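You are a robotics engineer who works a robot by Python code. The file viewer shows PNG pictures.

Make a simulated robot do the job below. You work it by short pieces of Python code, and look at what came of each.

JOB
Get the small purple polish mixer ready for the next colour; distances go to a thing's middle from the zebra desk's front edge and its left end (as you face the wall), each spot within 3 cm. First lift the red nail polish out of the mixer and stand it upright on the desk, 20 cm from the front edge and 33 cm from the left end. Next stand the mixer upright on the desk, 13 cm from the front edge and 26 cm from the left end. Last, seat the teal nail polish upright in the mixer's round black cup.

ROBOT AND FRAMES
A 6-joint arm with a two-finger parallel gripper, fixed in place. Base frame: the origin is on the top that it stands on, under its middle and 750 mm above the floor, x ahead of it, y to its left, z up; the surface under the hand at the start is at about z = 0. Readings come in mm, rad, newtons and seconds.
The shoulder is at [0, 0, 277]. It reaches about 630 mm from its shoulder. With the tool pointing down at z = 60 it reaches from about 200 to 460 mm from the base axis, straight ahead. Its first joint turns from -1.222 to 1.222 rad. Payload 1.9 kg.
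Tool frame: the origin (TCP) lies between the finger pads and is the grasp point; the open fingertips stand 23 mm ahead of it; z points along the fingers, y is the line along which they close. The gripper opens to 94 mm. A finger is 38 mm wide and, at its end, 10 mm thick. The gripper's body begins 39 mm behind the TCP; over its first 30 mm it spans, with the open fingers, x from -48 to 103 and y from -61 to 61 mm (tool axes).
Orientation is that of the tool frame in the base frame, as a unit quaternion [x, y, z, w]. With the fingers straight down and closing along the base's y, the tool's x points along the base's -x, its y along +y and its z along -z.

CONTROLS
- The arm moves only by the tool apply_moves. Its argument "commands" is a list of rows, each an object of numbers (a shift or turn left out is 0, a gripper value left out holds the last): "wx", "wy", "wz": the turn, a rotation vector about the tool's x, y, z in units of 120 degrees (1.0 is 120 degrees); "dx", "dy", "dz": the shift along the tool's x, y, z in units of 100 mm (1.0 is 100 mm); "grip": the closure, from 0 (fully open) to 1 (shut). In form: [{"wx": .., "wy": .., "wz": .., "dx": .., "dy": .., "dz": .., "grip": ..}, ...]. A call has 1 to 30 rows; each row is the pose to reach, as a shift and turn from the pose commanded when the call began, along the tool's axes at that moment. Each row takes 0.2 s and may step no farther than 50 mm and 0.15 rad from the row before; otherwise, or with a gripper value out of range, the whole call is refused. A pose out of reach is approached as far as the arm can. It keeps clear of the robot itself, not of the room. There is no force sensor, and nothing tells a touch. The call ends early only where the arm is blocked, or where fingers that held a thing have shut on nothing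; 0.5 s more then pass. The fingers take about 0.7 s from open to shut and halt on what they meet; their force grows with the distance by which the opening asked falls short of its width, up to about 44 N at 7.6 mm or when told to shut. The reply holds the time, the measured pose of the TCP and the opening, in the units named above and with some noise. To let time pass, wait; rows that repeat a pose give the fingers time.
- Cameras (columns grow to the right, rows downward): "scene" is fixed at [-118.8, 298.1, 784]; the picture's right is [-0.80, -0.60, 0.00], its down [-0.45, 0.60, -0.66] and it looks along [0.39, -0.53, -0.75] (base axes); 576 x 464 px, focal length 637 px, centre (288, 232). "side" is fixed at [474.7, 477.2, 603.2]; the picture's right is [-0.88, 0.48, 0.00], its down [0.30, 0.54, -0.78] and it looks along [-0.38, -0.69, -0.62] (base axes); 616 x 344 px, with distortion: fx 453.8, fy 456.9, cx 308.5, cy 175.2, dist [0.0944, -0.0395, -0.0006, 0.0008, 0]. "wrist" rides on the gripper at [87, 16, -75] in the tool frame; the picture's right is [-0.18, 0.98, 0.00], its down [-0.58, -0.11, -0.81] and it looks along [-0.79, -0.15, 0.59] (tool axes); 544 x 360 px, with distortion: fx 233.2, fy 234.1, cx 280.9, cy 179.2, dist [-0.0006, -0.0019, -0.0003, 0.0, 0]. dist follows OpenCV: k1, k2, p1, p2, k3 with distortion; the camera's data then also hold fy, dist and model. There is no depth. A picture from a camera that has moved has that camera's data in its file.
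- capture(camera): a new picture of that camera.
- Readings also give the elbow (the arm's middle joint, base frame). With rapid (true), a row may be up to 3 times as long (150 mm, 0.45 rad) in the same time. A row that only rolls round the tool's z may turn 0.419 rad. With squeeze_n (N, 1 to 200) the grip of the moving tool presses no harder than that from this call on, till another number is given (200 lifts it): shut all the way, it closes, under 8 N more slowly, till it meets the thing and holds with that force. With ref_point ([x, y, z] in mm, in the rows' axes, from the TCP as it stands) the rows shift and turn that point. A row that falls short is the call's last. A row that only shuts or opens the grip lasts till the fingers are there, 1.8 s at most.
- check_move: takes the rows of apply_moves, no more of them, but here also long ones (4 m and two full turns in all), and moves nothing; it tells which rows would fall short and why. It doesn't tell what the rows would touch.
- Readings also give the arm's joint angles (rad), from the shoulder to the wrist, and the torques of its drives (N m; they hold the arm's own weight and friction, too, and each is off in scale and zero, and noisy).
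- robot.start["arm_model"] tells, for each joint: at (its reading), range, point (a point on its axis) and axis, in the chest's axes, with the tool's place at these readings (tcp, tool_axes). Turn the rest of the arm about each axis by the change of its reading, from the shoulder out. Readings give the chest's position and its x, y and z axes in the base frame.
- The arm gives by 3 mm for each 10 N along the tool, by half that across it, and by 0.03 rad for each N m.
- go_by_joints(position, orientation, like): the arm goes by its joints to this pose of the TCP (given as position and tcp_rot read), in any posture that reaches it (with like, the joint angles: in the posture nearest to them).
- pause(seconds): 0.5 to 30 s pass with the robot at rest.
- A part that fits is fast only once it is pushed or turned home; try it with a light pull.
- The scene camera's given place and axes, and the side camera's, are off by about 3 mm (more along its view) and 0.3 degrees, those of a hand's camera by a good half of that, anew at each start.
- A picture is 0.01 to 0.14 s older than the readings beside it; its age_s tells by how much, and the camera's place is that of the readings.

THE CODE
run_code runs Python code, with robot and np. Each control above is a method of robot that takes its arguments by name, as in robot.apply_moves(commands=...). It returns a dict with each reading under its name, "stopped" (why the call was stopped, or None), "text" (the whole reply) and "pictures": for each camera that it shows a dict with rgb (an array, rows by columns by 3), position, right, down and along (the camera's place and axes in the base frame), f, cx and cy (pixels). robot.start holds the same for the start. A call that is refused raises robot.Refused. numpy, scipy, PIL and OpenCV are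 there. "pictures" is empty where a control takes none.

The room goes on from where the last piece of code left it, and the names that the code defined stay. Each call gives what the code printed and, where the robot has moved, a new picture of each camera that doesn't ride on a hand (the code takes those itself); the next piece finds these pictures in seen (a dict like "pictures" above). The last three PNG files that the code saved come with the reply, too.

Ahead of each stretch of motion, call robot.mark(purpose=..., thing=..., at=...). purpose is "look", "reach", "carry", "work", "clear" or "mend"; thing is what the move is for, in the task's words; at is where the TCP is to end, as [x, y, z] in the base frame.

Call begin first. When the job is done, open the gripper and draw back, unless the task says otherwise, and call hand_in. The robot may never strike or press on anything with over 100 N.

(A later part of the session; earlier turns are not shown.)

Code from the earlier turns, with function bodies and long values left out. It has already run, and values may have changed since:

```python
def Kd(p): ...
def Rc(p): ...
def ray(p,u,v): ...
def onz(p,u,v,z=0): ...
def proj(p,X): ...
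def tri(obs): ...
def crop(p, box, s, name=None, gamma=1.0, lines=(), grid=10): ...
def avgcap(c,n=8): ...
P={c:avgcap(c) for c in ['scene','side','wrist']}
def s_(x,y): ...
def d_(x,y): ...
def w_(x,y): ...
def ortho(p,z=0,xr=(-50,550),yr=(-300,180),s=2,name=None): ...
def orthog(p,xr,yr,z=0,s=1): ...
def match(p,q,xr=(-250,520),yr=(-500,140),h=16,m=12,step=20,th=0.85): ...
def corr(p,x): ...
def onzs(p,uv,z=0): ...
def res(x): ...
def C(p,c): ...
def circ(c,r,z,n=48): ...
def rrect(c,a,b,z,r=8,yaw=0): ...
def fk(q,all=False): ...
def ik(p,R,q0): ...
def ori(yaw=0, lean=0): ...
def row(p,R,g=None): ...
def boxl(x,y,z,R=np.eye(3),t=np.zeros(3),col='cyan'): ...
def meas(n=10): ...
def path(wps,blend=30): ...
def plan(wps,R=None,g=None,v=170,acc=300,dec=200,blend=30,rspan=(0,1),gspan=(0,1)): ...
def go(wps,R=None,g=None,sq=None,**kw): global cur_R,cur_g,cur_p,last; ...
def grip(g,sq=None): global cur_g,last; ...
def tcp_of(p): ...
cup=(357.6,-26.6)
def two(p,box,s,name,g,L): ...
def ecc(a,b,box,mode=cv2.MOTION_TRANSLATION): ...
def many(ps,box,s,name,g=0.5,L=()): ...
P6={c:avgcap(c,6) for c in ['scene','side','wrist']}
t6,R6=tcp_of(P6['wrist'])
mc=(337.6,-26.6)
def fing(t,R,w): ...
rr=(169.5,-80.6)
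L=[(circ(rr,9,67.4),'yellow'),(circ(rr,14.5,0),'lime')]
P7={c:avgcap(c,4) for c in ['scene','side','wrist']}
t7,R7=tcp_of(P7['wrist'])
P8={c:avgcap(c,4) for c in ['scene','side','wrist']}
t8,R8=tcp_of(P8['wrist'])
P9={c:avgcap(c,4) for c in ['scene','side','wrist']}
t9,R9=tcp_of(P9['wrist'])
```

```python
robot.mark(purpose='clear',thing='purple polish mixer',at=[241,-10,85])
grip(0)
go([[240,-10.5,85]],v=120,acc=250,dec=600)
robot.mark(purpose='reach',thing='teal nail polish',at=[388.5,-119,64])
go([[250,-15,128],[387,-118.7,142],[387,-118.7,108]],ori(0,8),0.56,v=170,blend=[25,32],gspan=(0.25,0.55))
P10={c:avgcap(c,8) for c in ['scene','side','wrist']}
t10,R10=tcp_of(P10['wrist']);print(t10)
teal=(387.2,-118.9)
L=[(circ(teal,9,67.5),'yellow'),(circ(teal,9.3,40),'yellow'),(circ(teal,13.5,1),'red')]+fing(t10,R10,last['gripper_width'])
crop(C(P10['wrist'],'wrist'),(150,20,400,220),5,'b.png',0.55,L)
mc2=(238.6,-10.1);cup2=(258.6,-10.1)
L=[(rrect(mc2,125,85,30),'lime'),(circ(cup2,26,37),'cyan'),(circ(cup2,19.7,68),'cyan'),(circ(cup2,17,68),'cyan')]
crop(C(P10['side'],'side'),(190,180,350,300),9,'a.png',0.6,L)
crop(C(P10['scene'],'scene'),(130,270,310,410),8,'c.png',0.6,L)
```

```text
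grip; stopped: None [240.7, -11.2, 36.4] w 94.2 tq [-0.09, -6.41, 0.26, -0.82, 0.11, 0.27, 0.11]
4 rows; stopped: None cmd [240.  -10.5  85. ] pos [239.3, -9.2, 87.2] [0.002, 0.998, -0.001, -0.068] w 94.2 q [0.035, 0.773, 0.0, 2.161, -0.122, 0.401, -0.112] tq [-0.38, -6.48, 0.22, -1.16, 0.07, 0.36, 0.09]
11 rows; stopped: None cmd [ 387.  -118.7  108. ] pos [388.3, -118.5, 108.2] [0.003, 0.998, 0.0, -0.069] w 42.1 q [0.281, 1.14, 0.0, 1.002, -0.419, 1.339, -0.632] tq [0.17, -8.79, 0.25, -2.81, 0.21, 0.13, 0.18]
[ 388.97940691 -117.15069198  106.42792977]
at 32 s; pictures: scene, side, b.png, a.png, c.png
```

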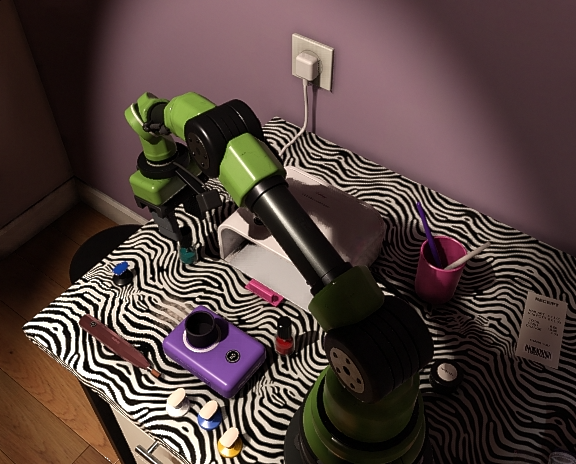

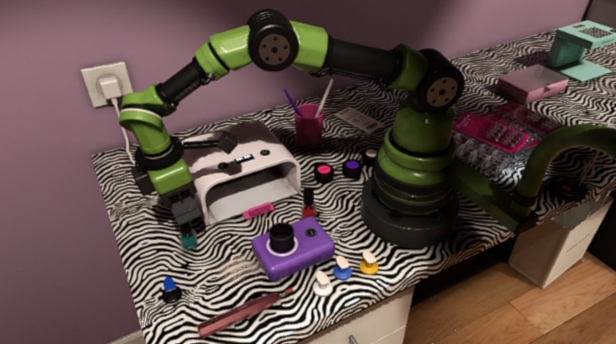

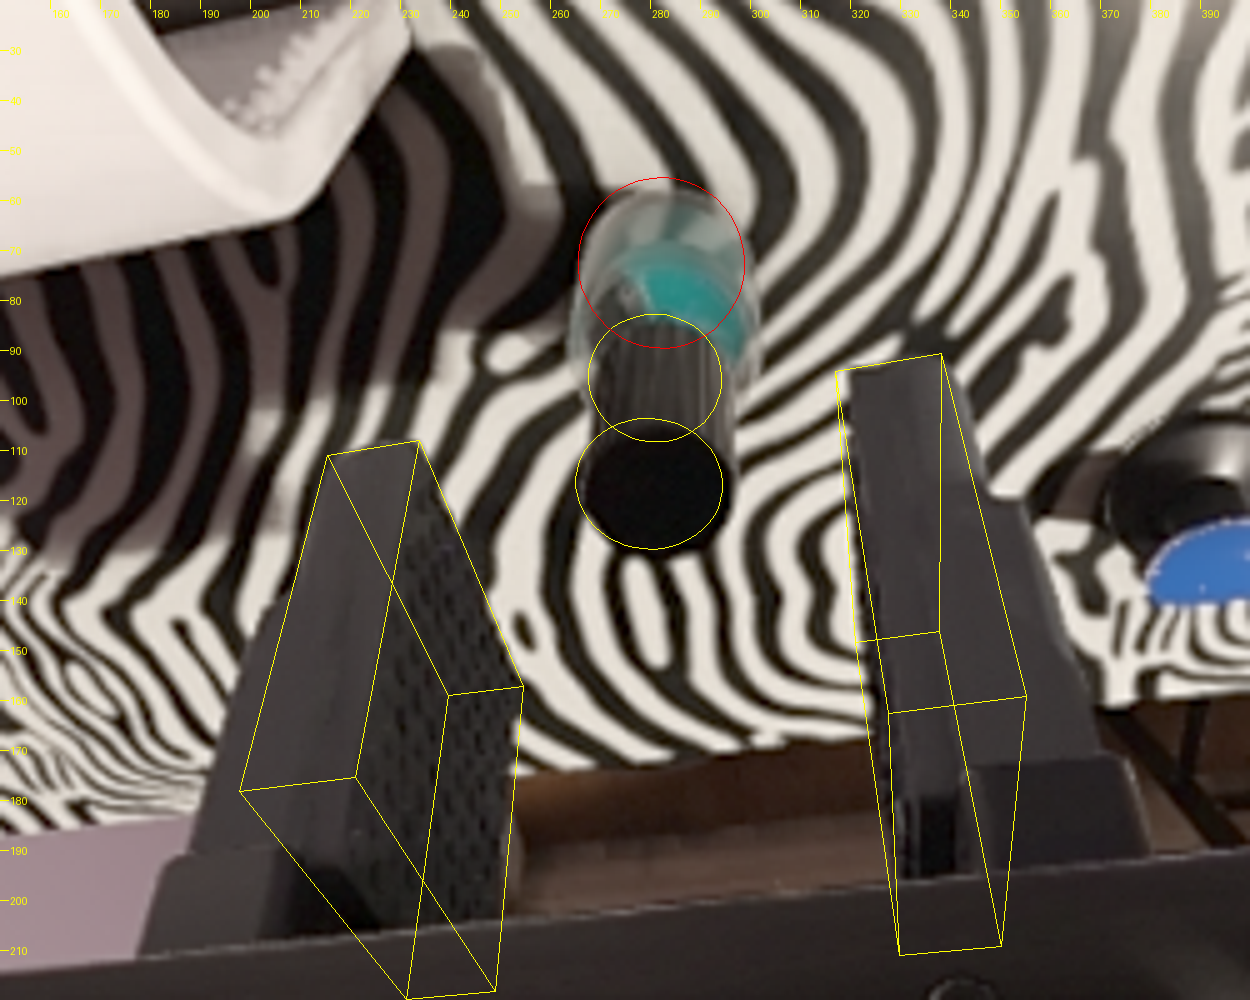

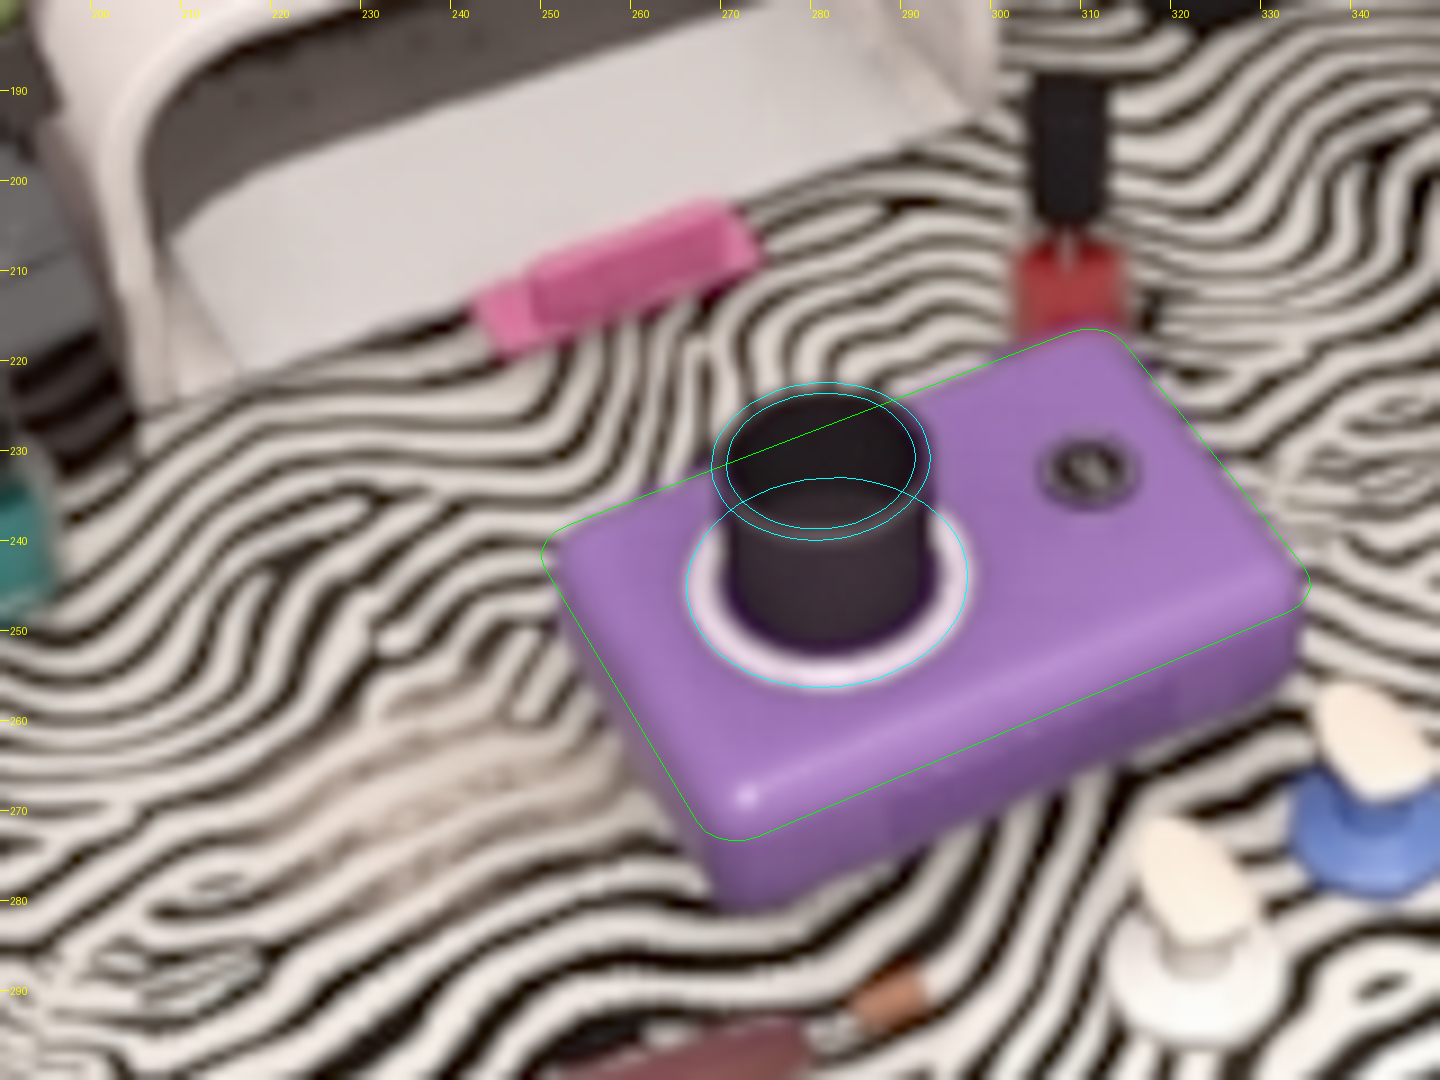

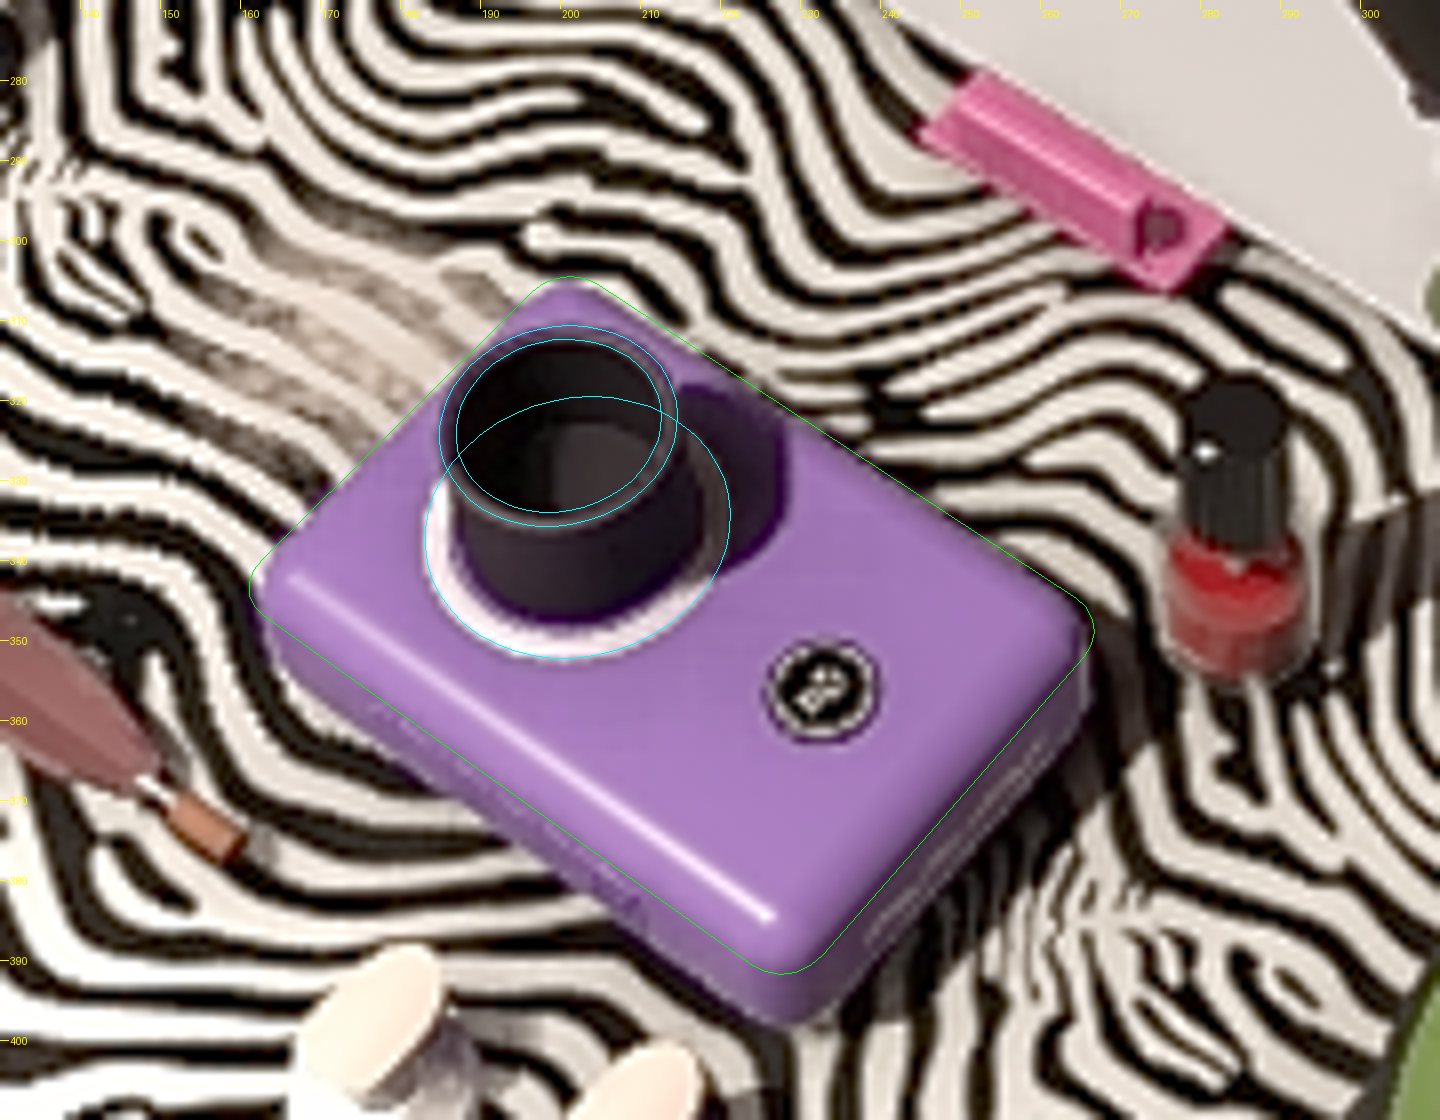

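```python
robot.mark(purpose='reach',thing='teal nail polish',at=[388.5,-119,64])
go([[387,-119.4,64.5]],v=80,dec=150)
grip(1,40)
P11={c:avgcap(c,4) for c in ['scene','side','wrist']}
t11,R11=tcp_of(P11['wrist']);print(t11)
if last['gripper_width']>14:
    robot.mark(purpose='carry',thing='teal nail polish',at=[260,-10,107])
    go([[387,-119.4,82]],v=50,acc=80,dec=300)
P12={c:avgcap(c,4) for c in ['scene','side','wrist']}
t12,R12=tcp_of(P12['wrist']);print(t12)
many([P11['wrist'],P12['wrist']],(215,45,345,200),6,'c.png',0.5)
many([P11['side'],P12['side']],(155,195,225,265),10,'a.png',0.5)
```

```text
5 rows; stopped: None cmd [ 387.  -119.4   64.5] pos [386.5, -119.8, 65.5] [0.003, 0.998, 0.0, -0.069] w 42.1 q [0.284, 1.25, 0.0, 0.979, -0.384, 1.23, -0.593] tq [-0.22, -9.09, 0.22, -2.66, 0.19, 0.12, 0.15]
grip; stopped: None [386.4, -119.6, 65.4] w 18.2 tq [0.14, -9.1, 0.24, -3.02, 0.23, 0.31, 0.15]
[ 387.46388867 -119.07038336   64.28694253]
4 rows; stopped: None cmd [ 387.  -119.4   82. ] pos [386.7, -120.4, 82.3] [0.002, 0.998, 0.0, -0.069] w 18.2 q [0.284, 1.201, 0.0, 0.998, -0.396, 1.269, -0.609] tq [0.05, -9.12, 0.2, -3.26, -0.03, 0.34, 0.07]
[ 386.33047523 -119.54743484   80.86313899]
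at 35 s; pictures: scene, side, c.png, a.png
```

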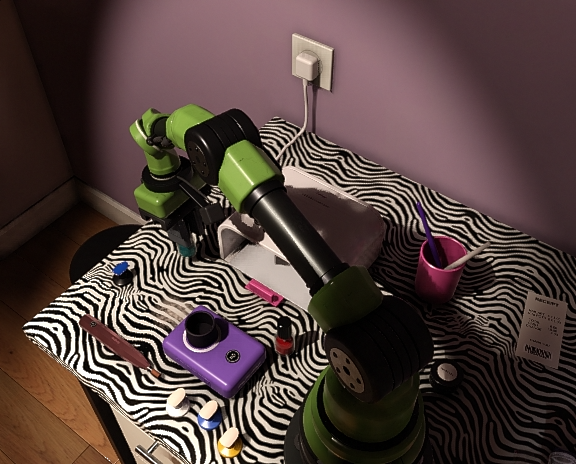

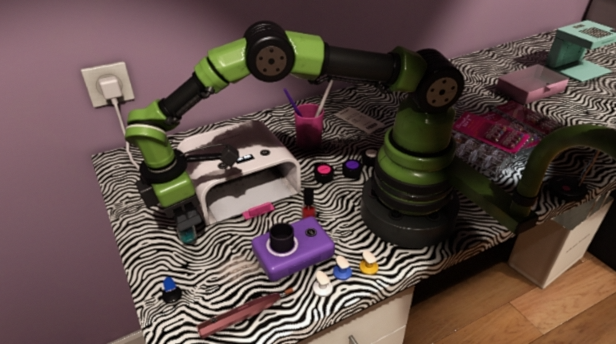

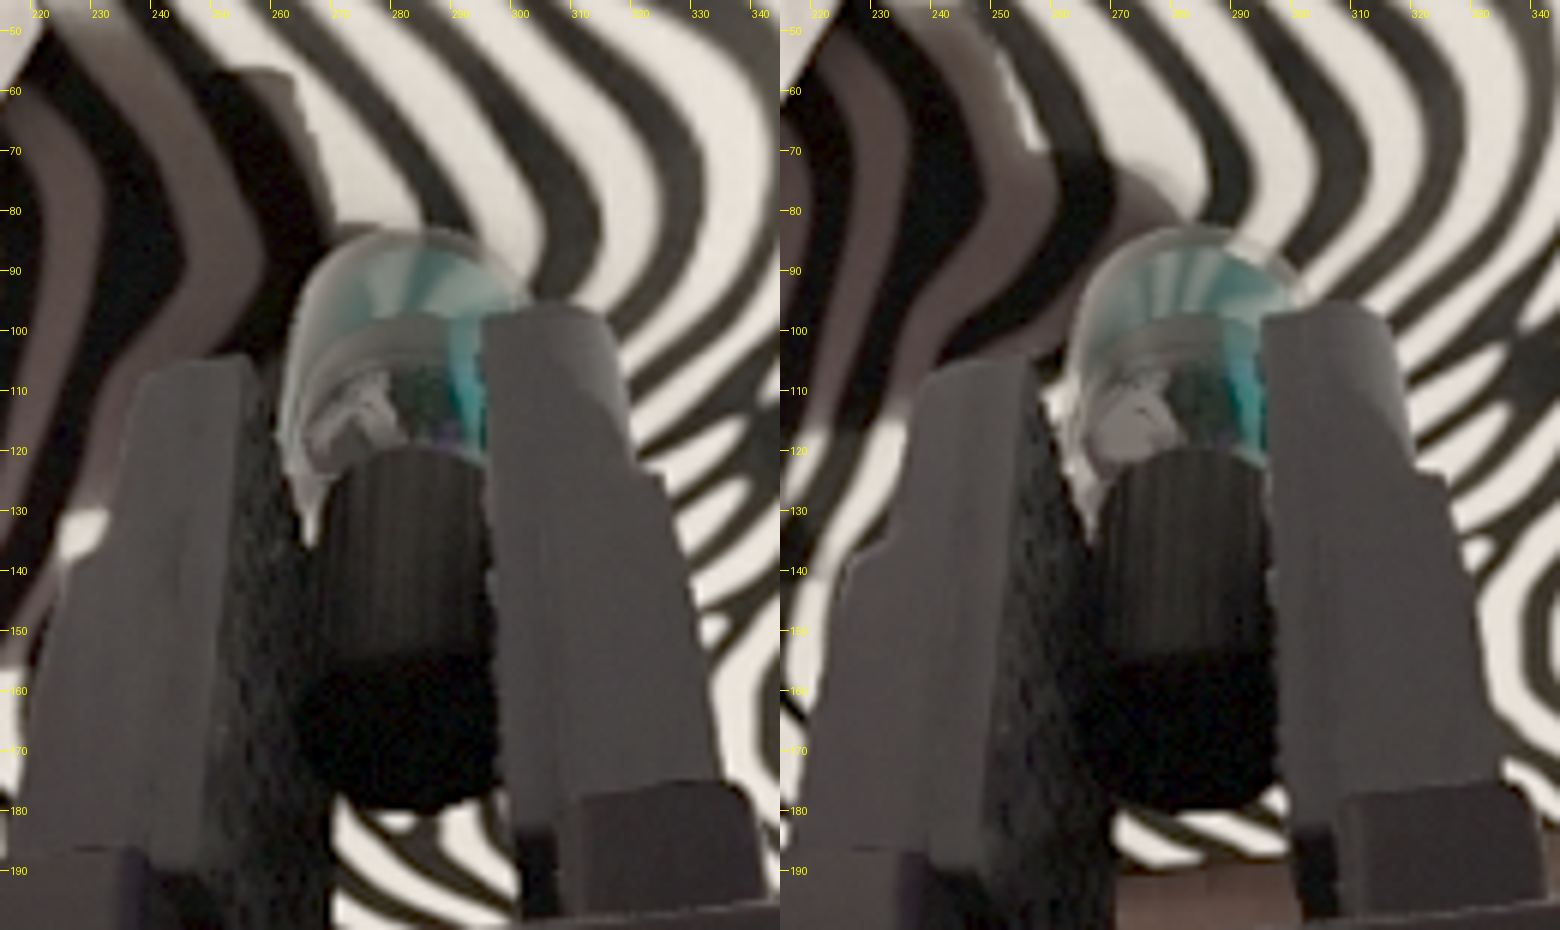

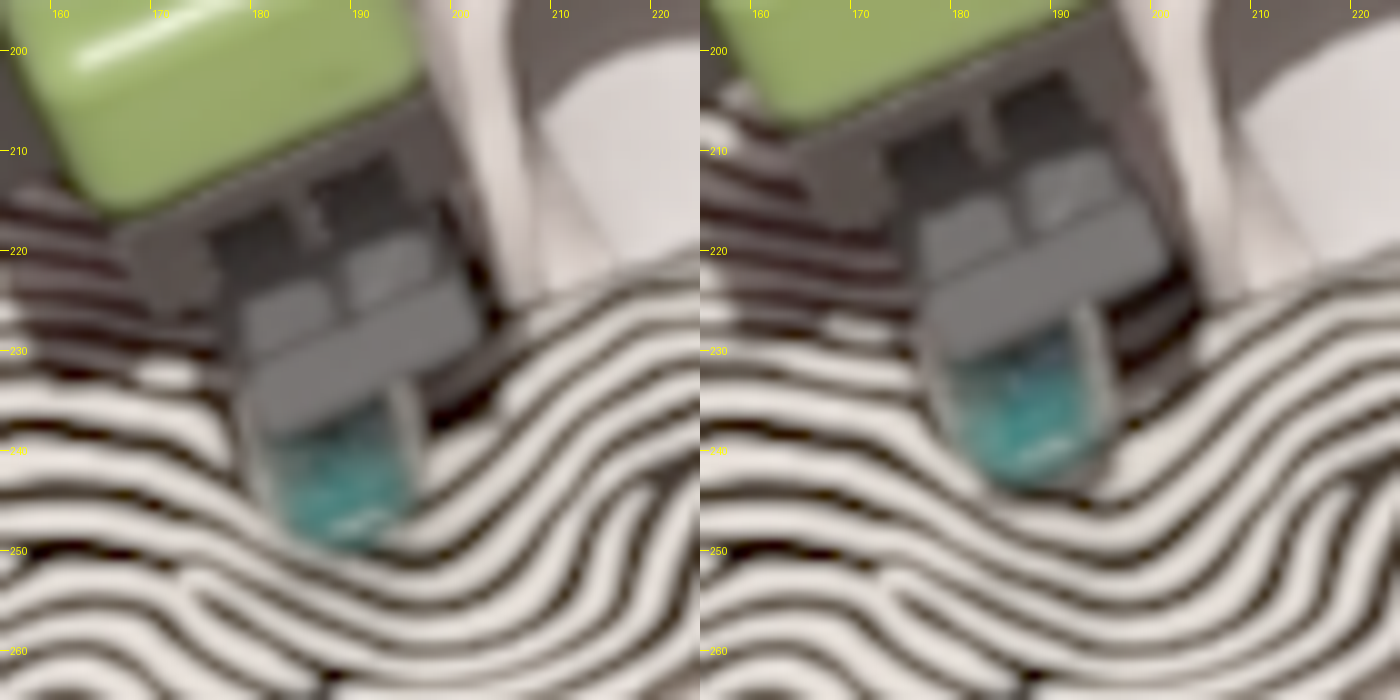

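```python
robot.mark(purpose='carry',thing='teal nail polish',at=[258.6,-10,107])
go([[378,-105,150],[257.7,-10.2,168],[257.7,-10.2,141]],v=150,acc=200,dec=120,blend=[35,22])
P13={c:avgcap(c,8) for c in ['scene','side','wrist']}
t13,R13=tcp_of(P13['wrist']);d=t13-t11;print(t13)
tt=np.array(teal)+d[:2];print(tt,d[2])
L=[(circ(cup2,26,37),'cyan'),(circ(cup2,19.7,68),'cyan'),(circ(tt,9,67.5+d[2]),'yellow'),(circ(tt,9.3,40+d[2]),'yellow'),(circ(tt,14,4+d[2]),'lime')]
for c,n,h,s in [('wrist','b.png',65,6),('side','a.png',28,14),('scene','c.png',28,14)]:
    p=C(P13[c],c);u,v=proj(p,[tt[0],tt[1],78])[0].astype(int)
    two(p,(u-h,v-h,u+h,v+h),s,n,0.55,L)
```

```text
13 rows; stopped: None cmd [257.7 -10.2 141. ] pos [259.2, -11.3, 140.2] [0.002, 0.998, 0.0, -0.069] w 18.2 q [0.038, 0.609, 0.0, 2.051, -0.195, 0.721, -0.213] tq [-0.29, -5.74, 0.17, -1.83, 0.22, 0.16, 0.16]
[258.94441708 -10.22383811 139.70359607]
[258.68052841 -10.05345475] 75.41665353999998
at 38 s; pictures: scene, side, b.png, a.png, c.png
```

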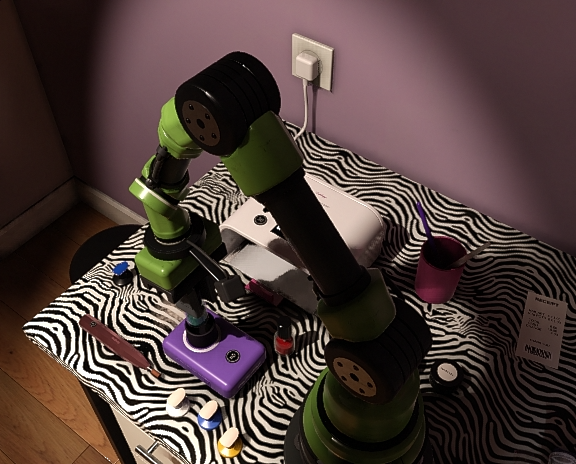

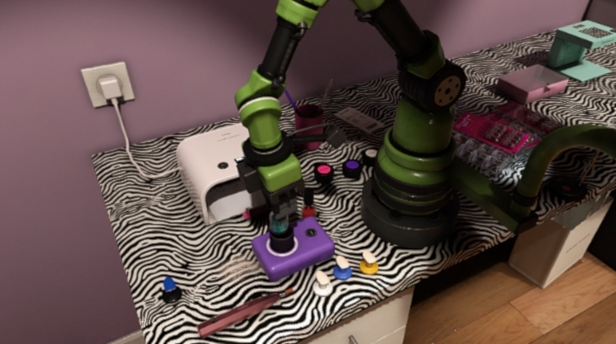

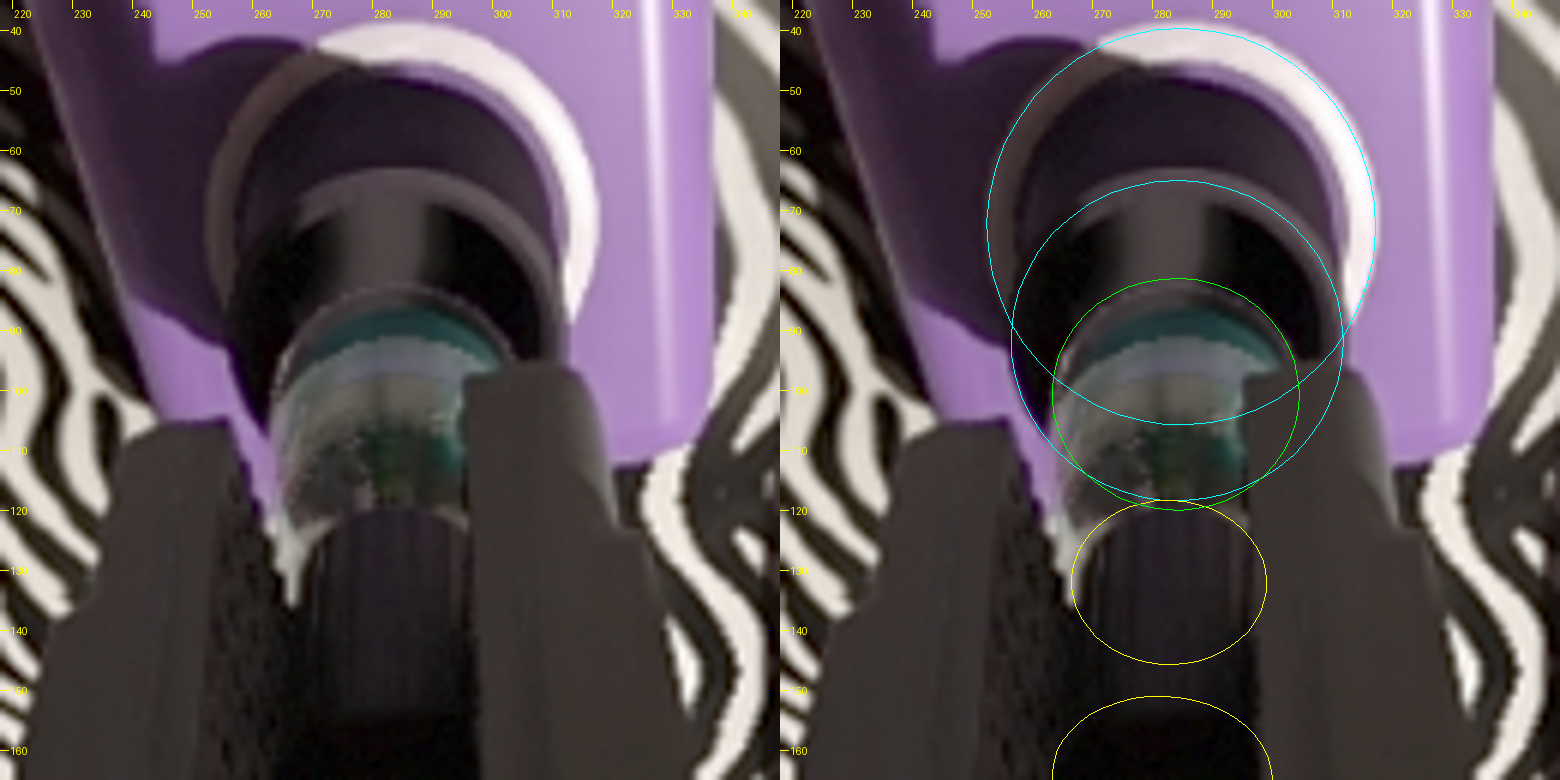

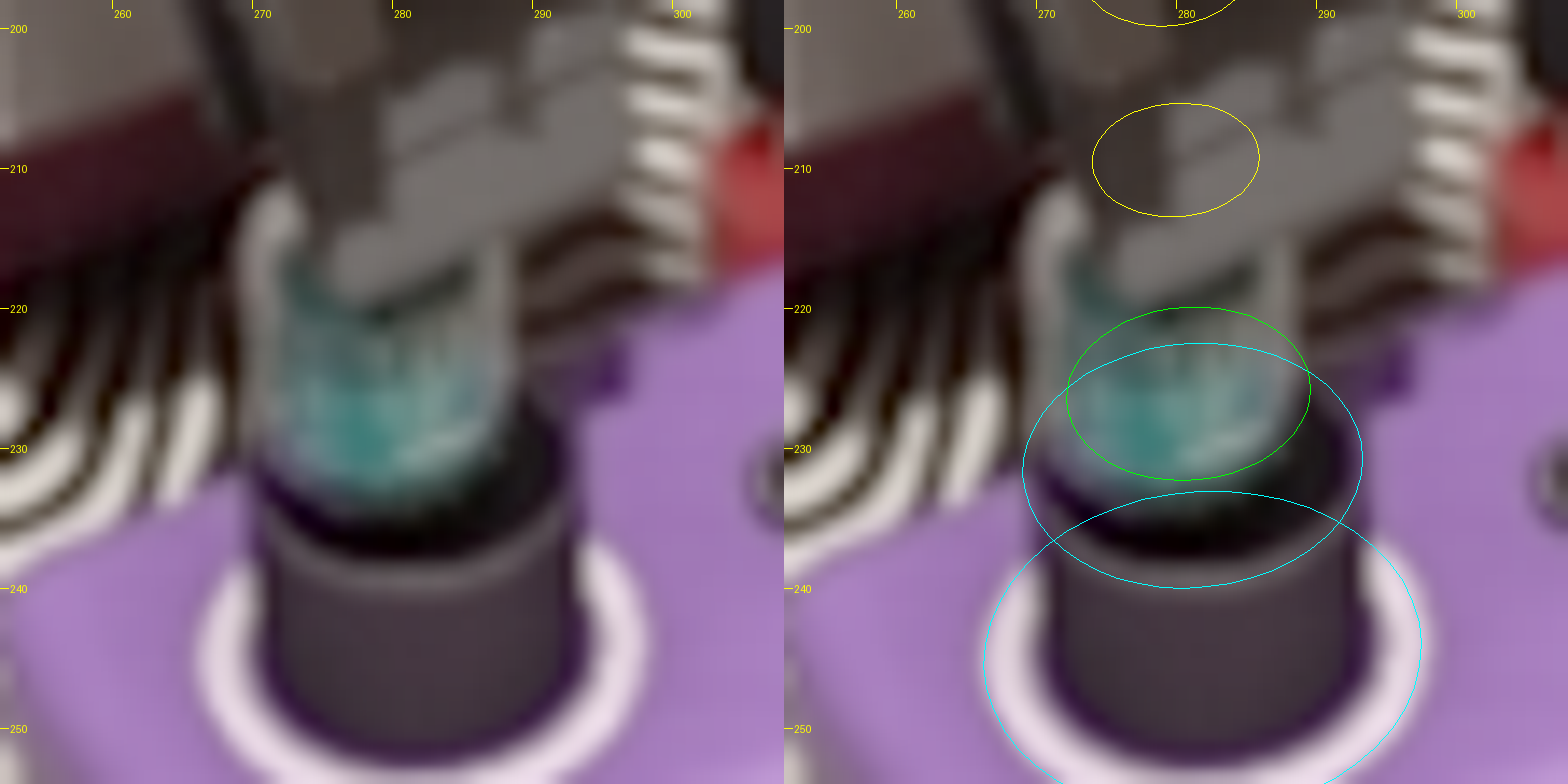

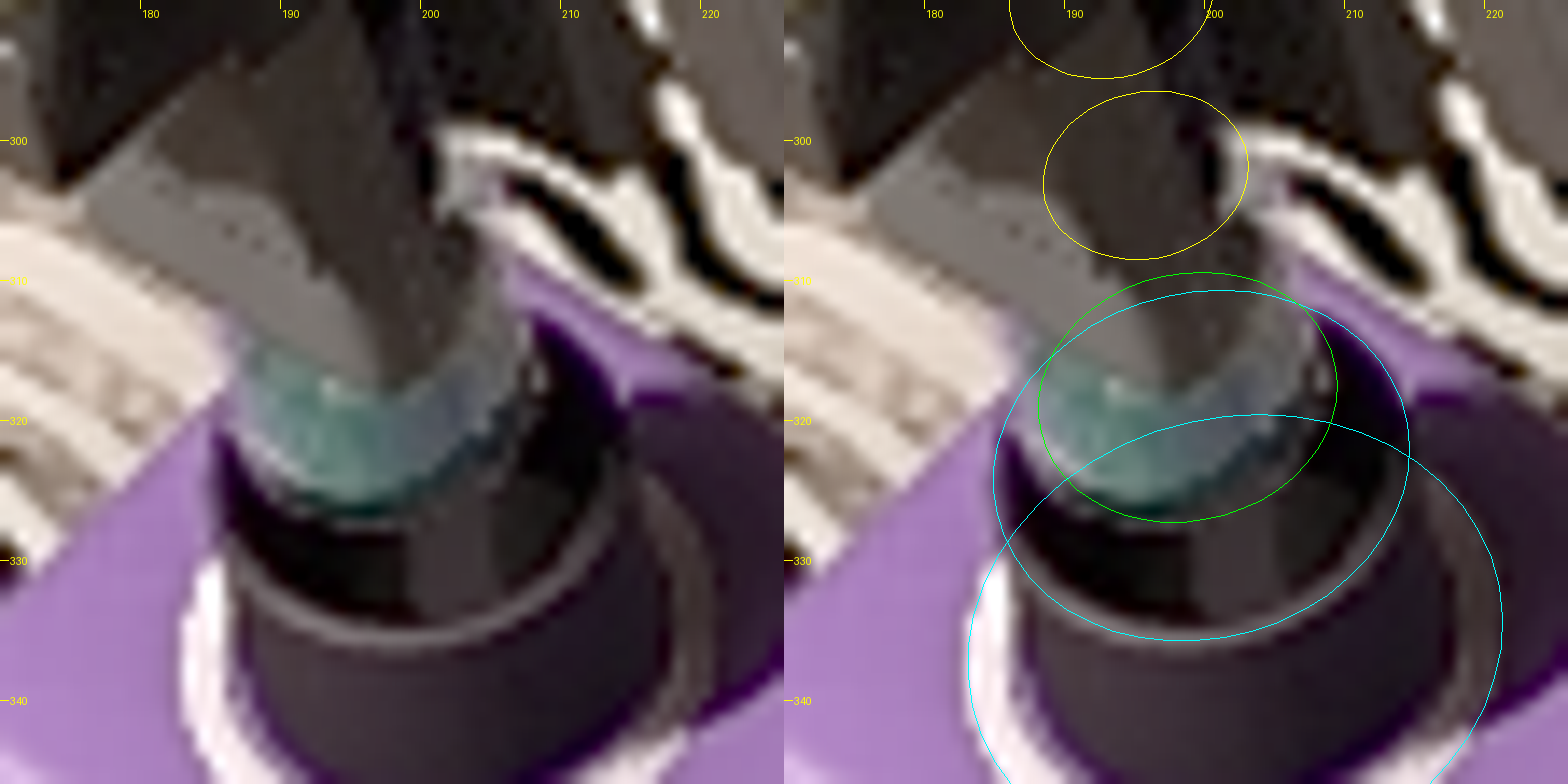

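```python
robot.mark(purpose='carry',thing='teal nail polish',at=[256.3,-10,107])
go([[255,-9.9,138],[255,-9.9,106.3]],v=35,acc=40,dec=50,blend=2)
P14={c:avgcap(c,8) for c in ['scene','side','wrist']}
t14,R14=tcp_of(P14['wrist']);d=t14-t11;print(t14,d)
print('mixer shift',ecc(P10['scene'],P14['scene'],(223,347,243,366)),ecc(P10['side'],P14['side'],(303,225,319,239)))
for c,n,h,s in [('wrist','b.png',65,6),('side','a.png',28,14),('scene','c.png',28,14)]:
    p=C(P14[c],c);u,v=proj(p,[cup2[0],cup2[1],68])[0].astype(int)
    crop(p,(u-h,v-h,u+h,v+h),s,n,0.55)
```

```text
9 rows; stopped: None cmd [255.   -9.9 106.3] pos [255.0, -11.0, 107.3] [0.002, 0.998, -0.001, -0.068] w 18.2 q [0.038, 0.716, 0.0, 2.082, -0.155, 0.559, -0.164] tq [-0.71, -4.61, 0.25, -0.61, 0.27, 0.11, 0.12]
[255.16553742 -10.36787648 107.33171778] [-132.29835125  108.70250688   43.04477525]
mixer shift (0.967, array([0.  , 0.02], dtype=float32)) (0.788, array([0.39, 0.15], dtype=float32))
at 40 s; pictures: scene, side, b.png, a.png, c.png
```

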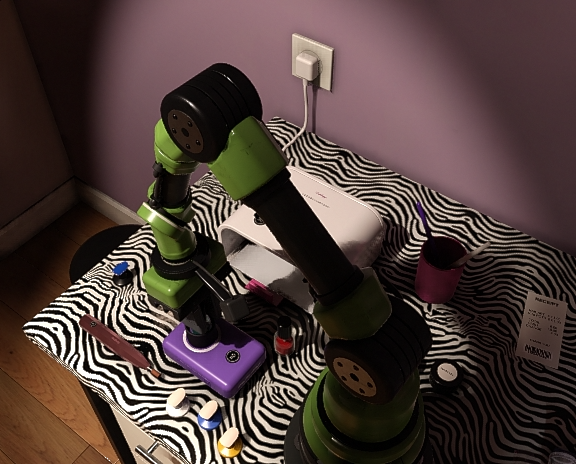

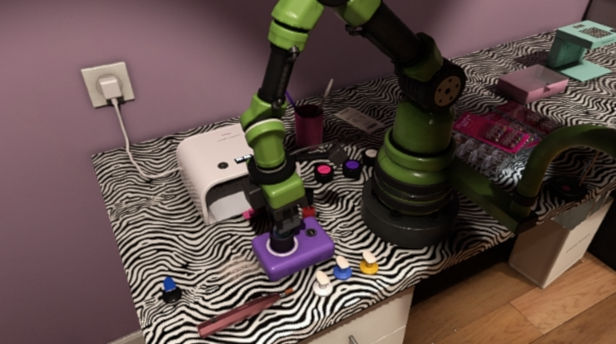

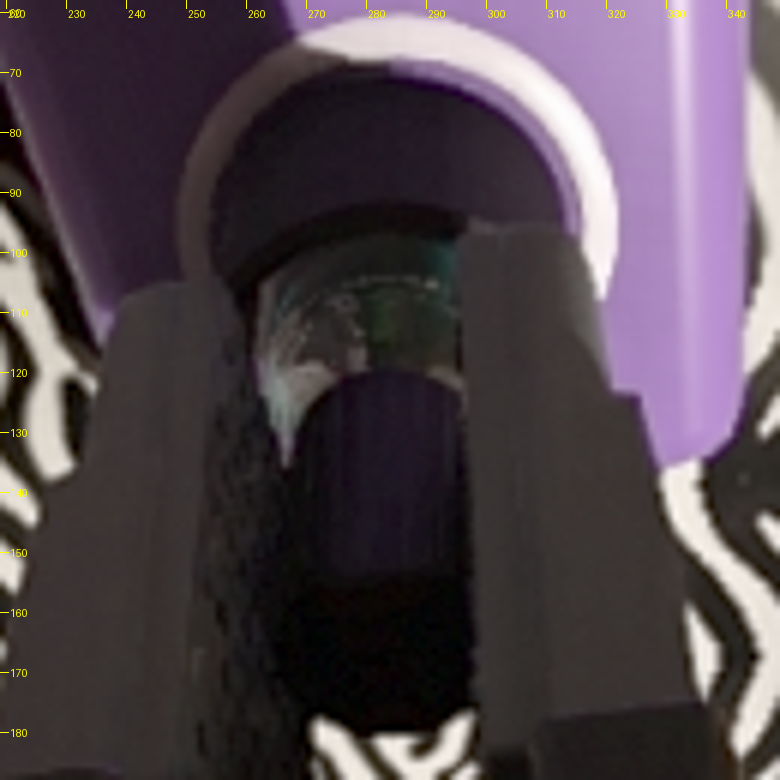

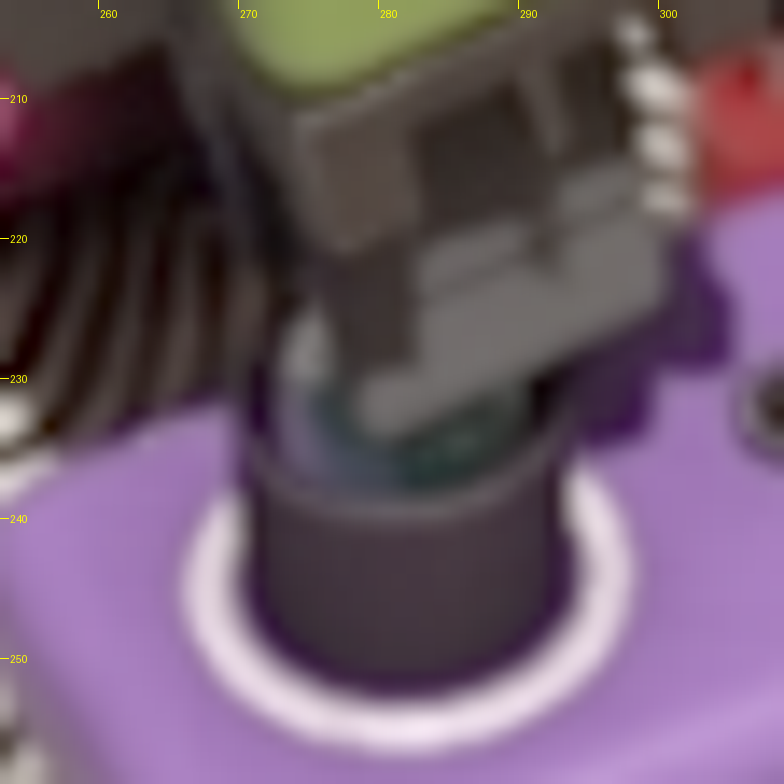

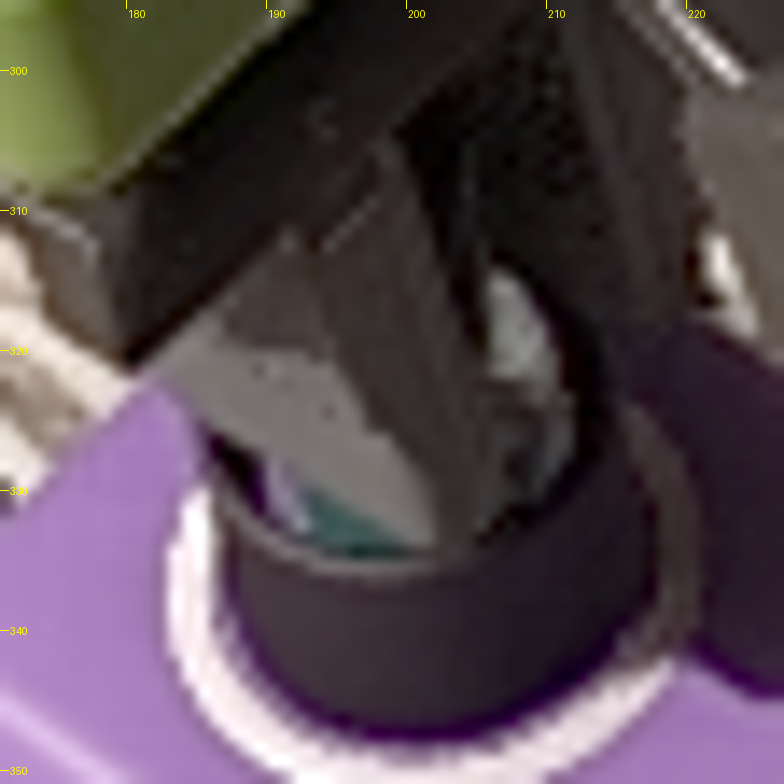

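```python
robot.mark(purpose='clear',thing='teal nail polish',at=[300,-45,235])
grip(0.5)
go([[257,-10,165],[300,-45,235]],g=0,v=160,blend=25,gspan=(0.1,0.7))
PF={c:avgcap(c,8) for c in ['scene','side','wrist']}
rr=(170,-80.3)
L=[(rrect(mc2,125,85,30),'lime'),(circ(cup2,19.7,68),'cyan'),(circ(cup2,9,110),'yellow'),(circ(rr,9,66.5),'yellow'),(circ(rr,14.5,0),'lime')]
crop(C(PF['side'],'side'),(230,170,390,300),7,'a.png',0.6,L)
crop(C(PF['scene'],'scene'),(140,270,310,420),7,'c.png',0.6,L)
many([P['side'],PF['side']],(70,50,420,344),2,'b.png',0.8)
print('red',498.5-rr[0],120-rr[1],'mixer',498.5-mc2[0],120-mc2[1])
```

```text
grip; stopped: None [255.3, -11.0, 105.3] w 47.1 tq [0.14, -6.47, 0.3, -1.66, 0.24, 0.32, 0.08]
8 rows; stopped: None cmd [300. -45. 235.] pos [301.3, -44.8, 236.6] [0.001, 0.998, 0.003, -0.07] w 94.1 q [0.141, 0.497, 0.0, 1.646, -0.394, 1.344, -0.51] tq [0.33, -6.9, 0.23, -3.26, 0.02, 0.34, 0.08]
red 328.5 200.3 mixer 259.9 130.1
at 43 s; pictures: scene, side, a.png, c.png, b.png
```

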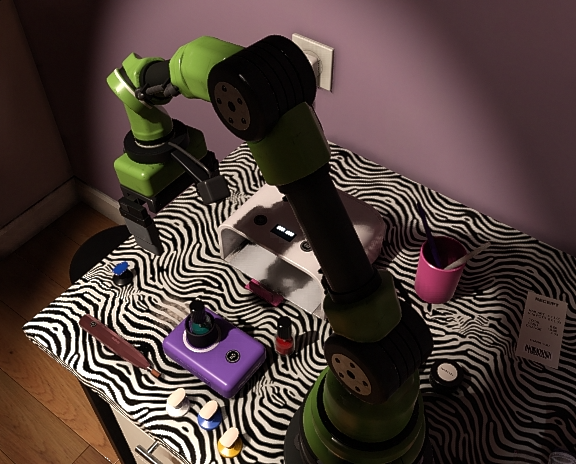

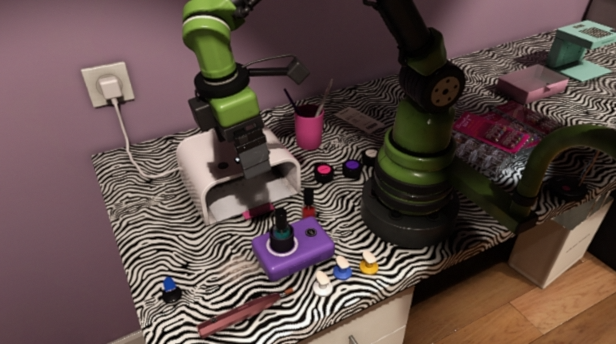

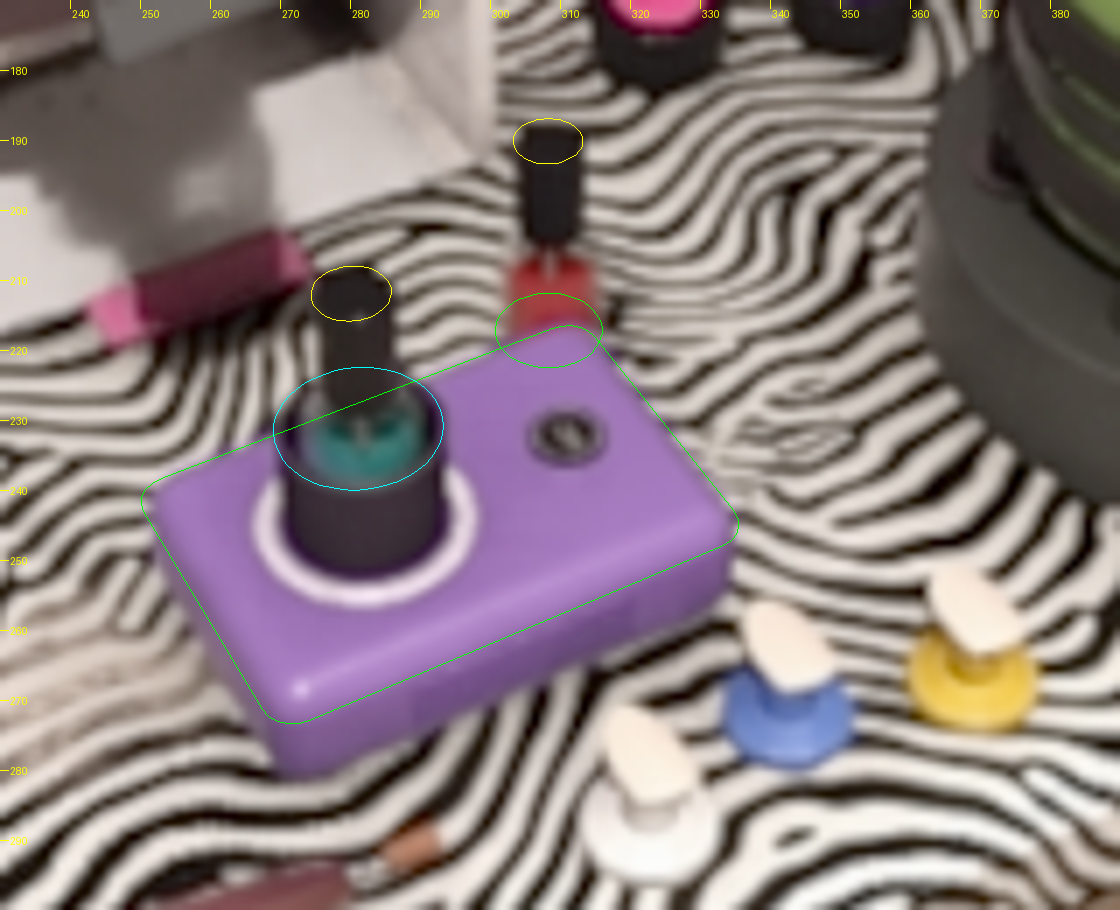

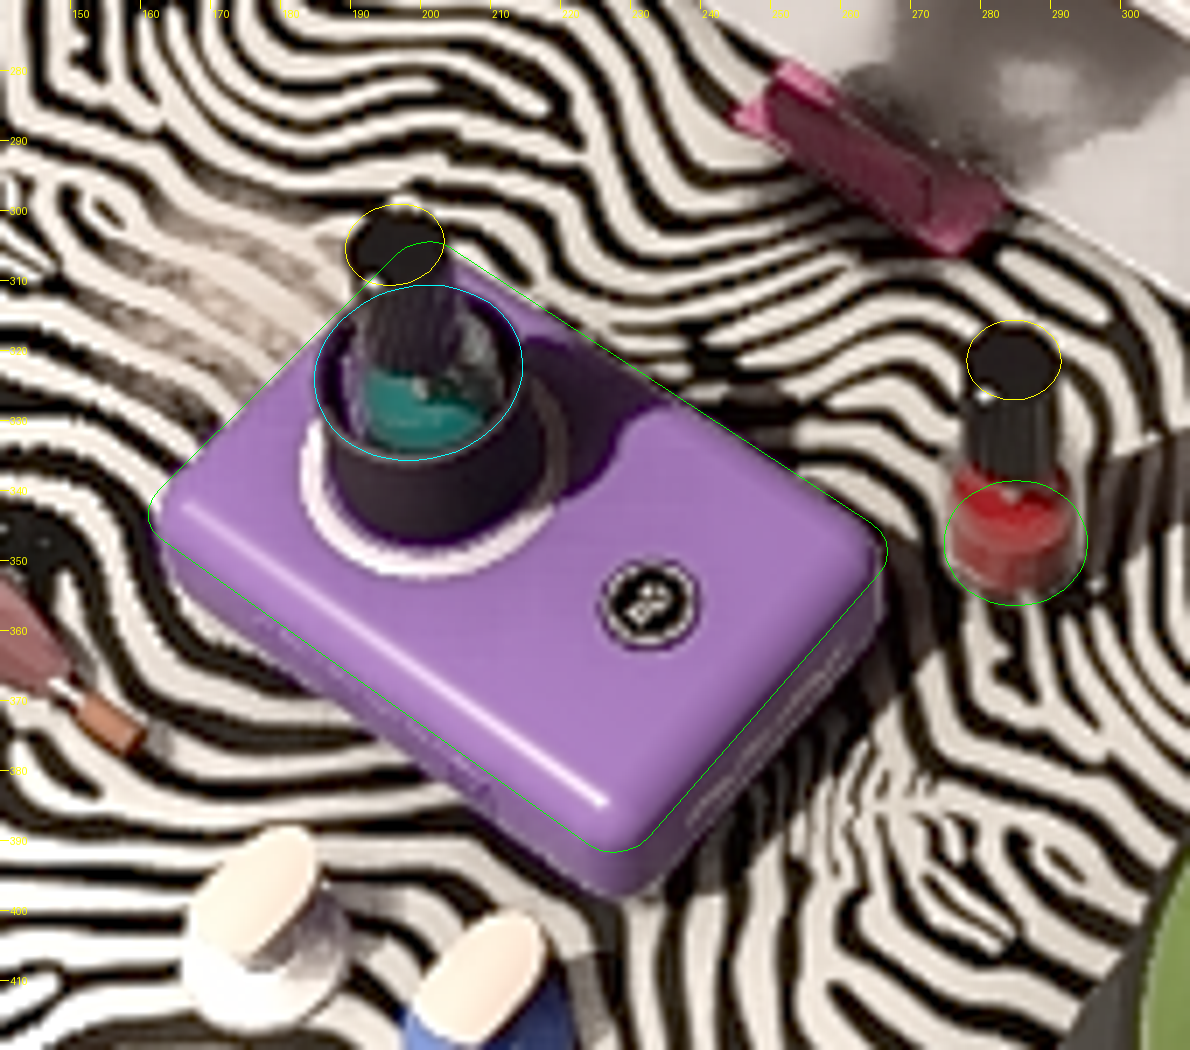

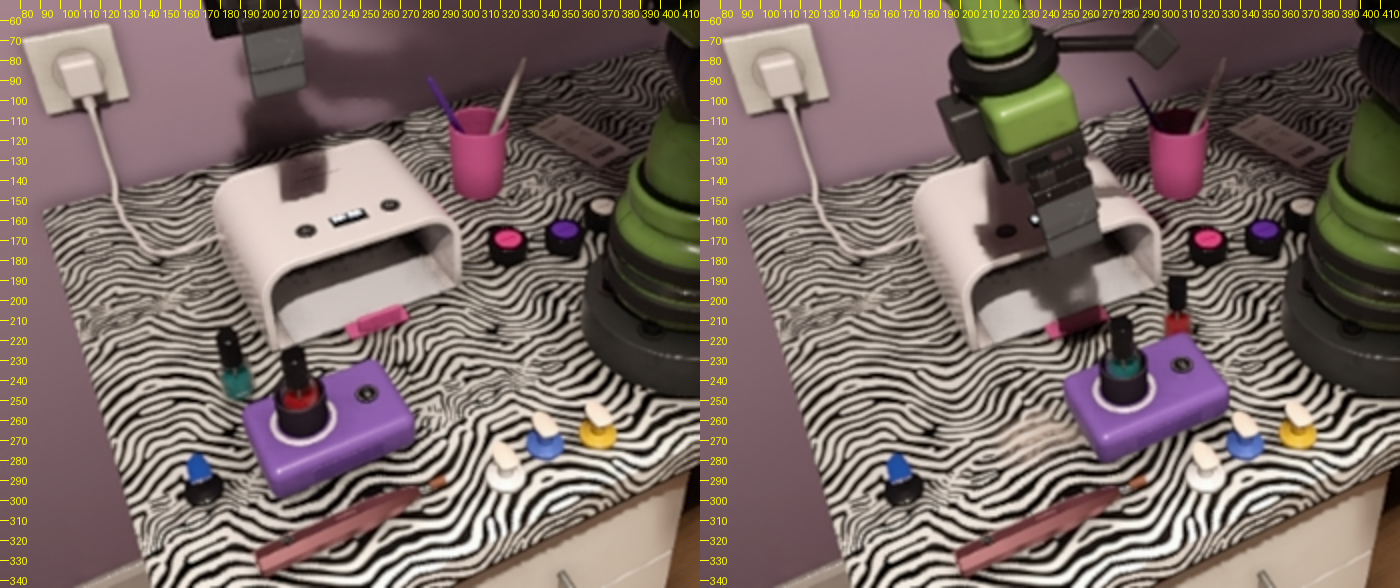

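Request:
hand_in()

```text
Handed in.
```

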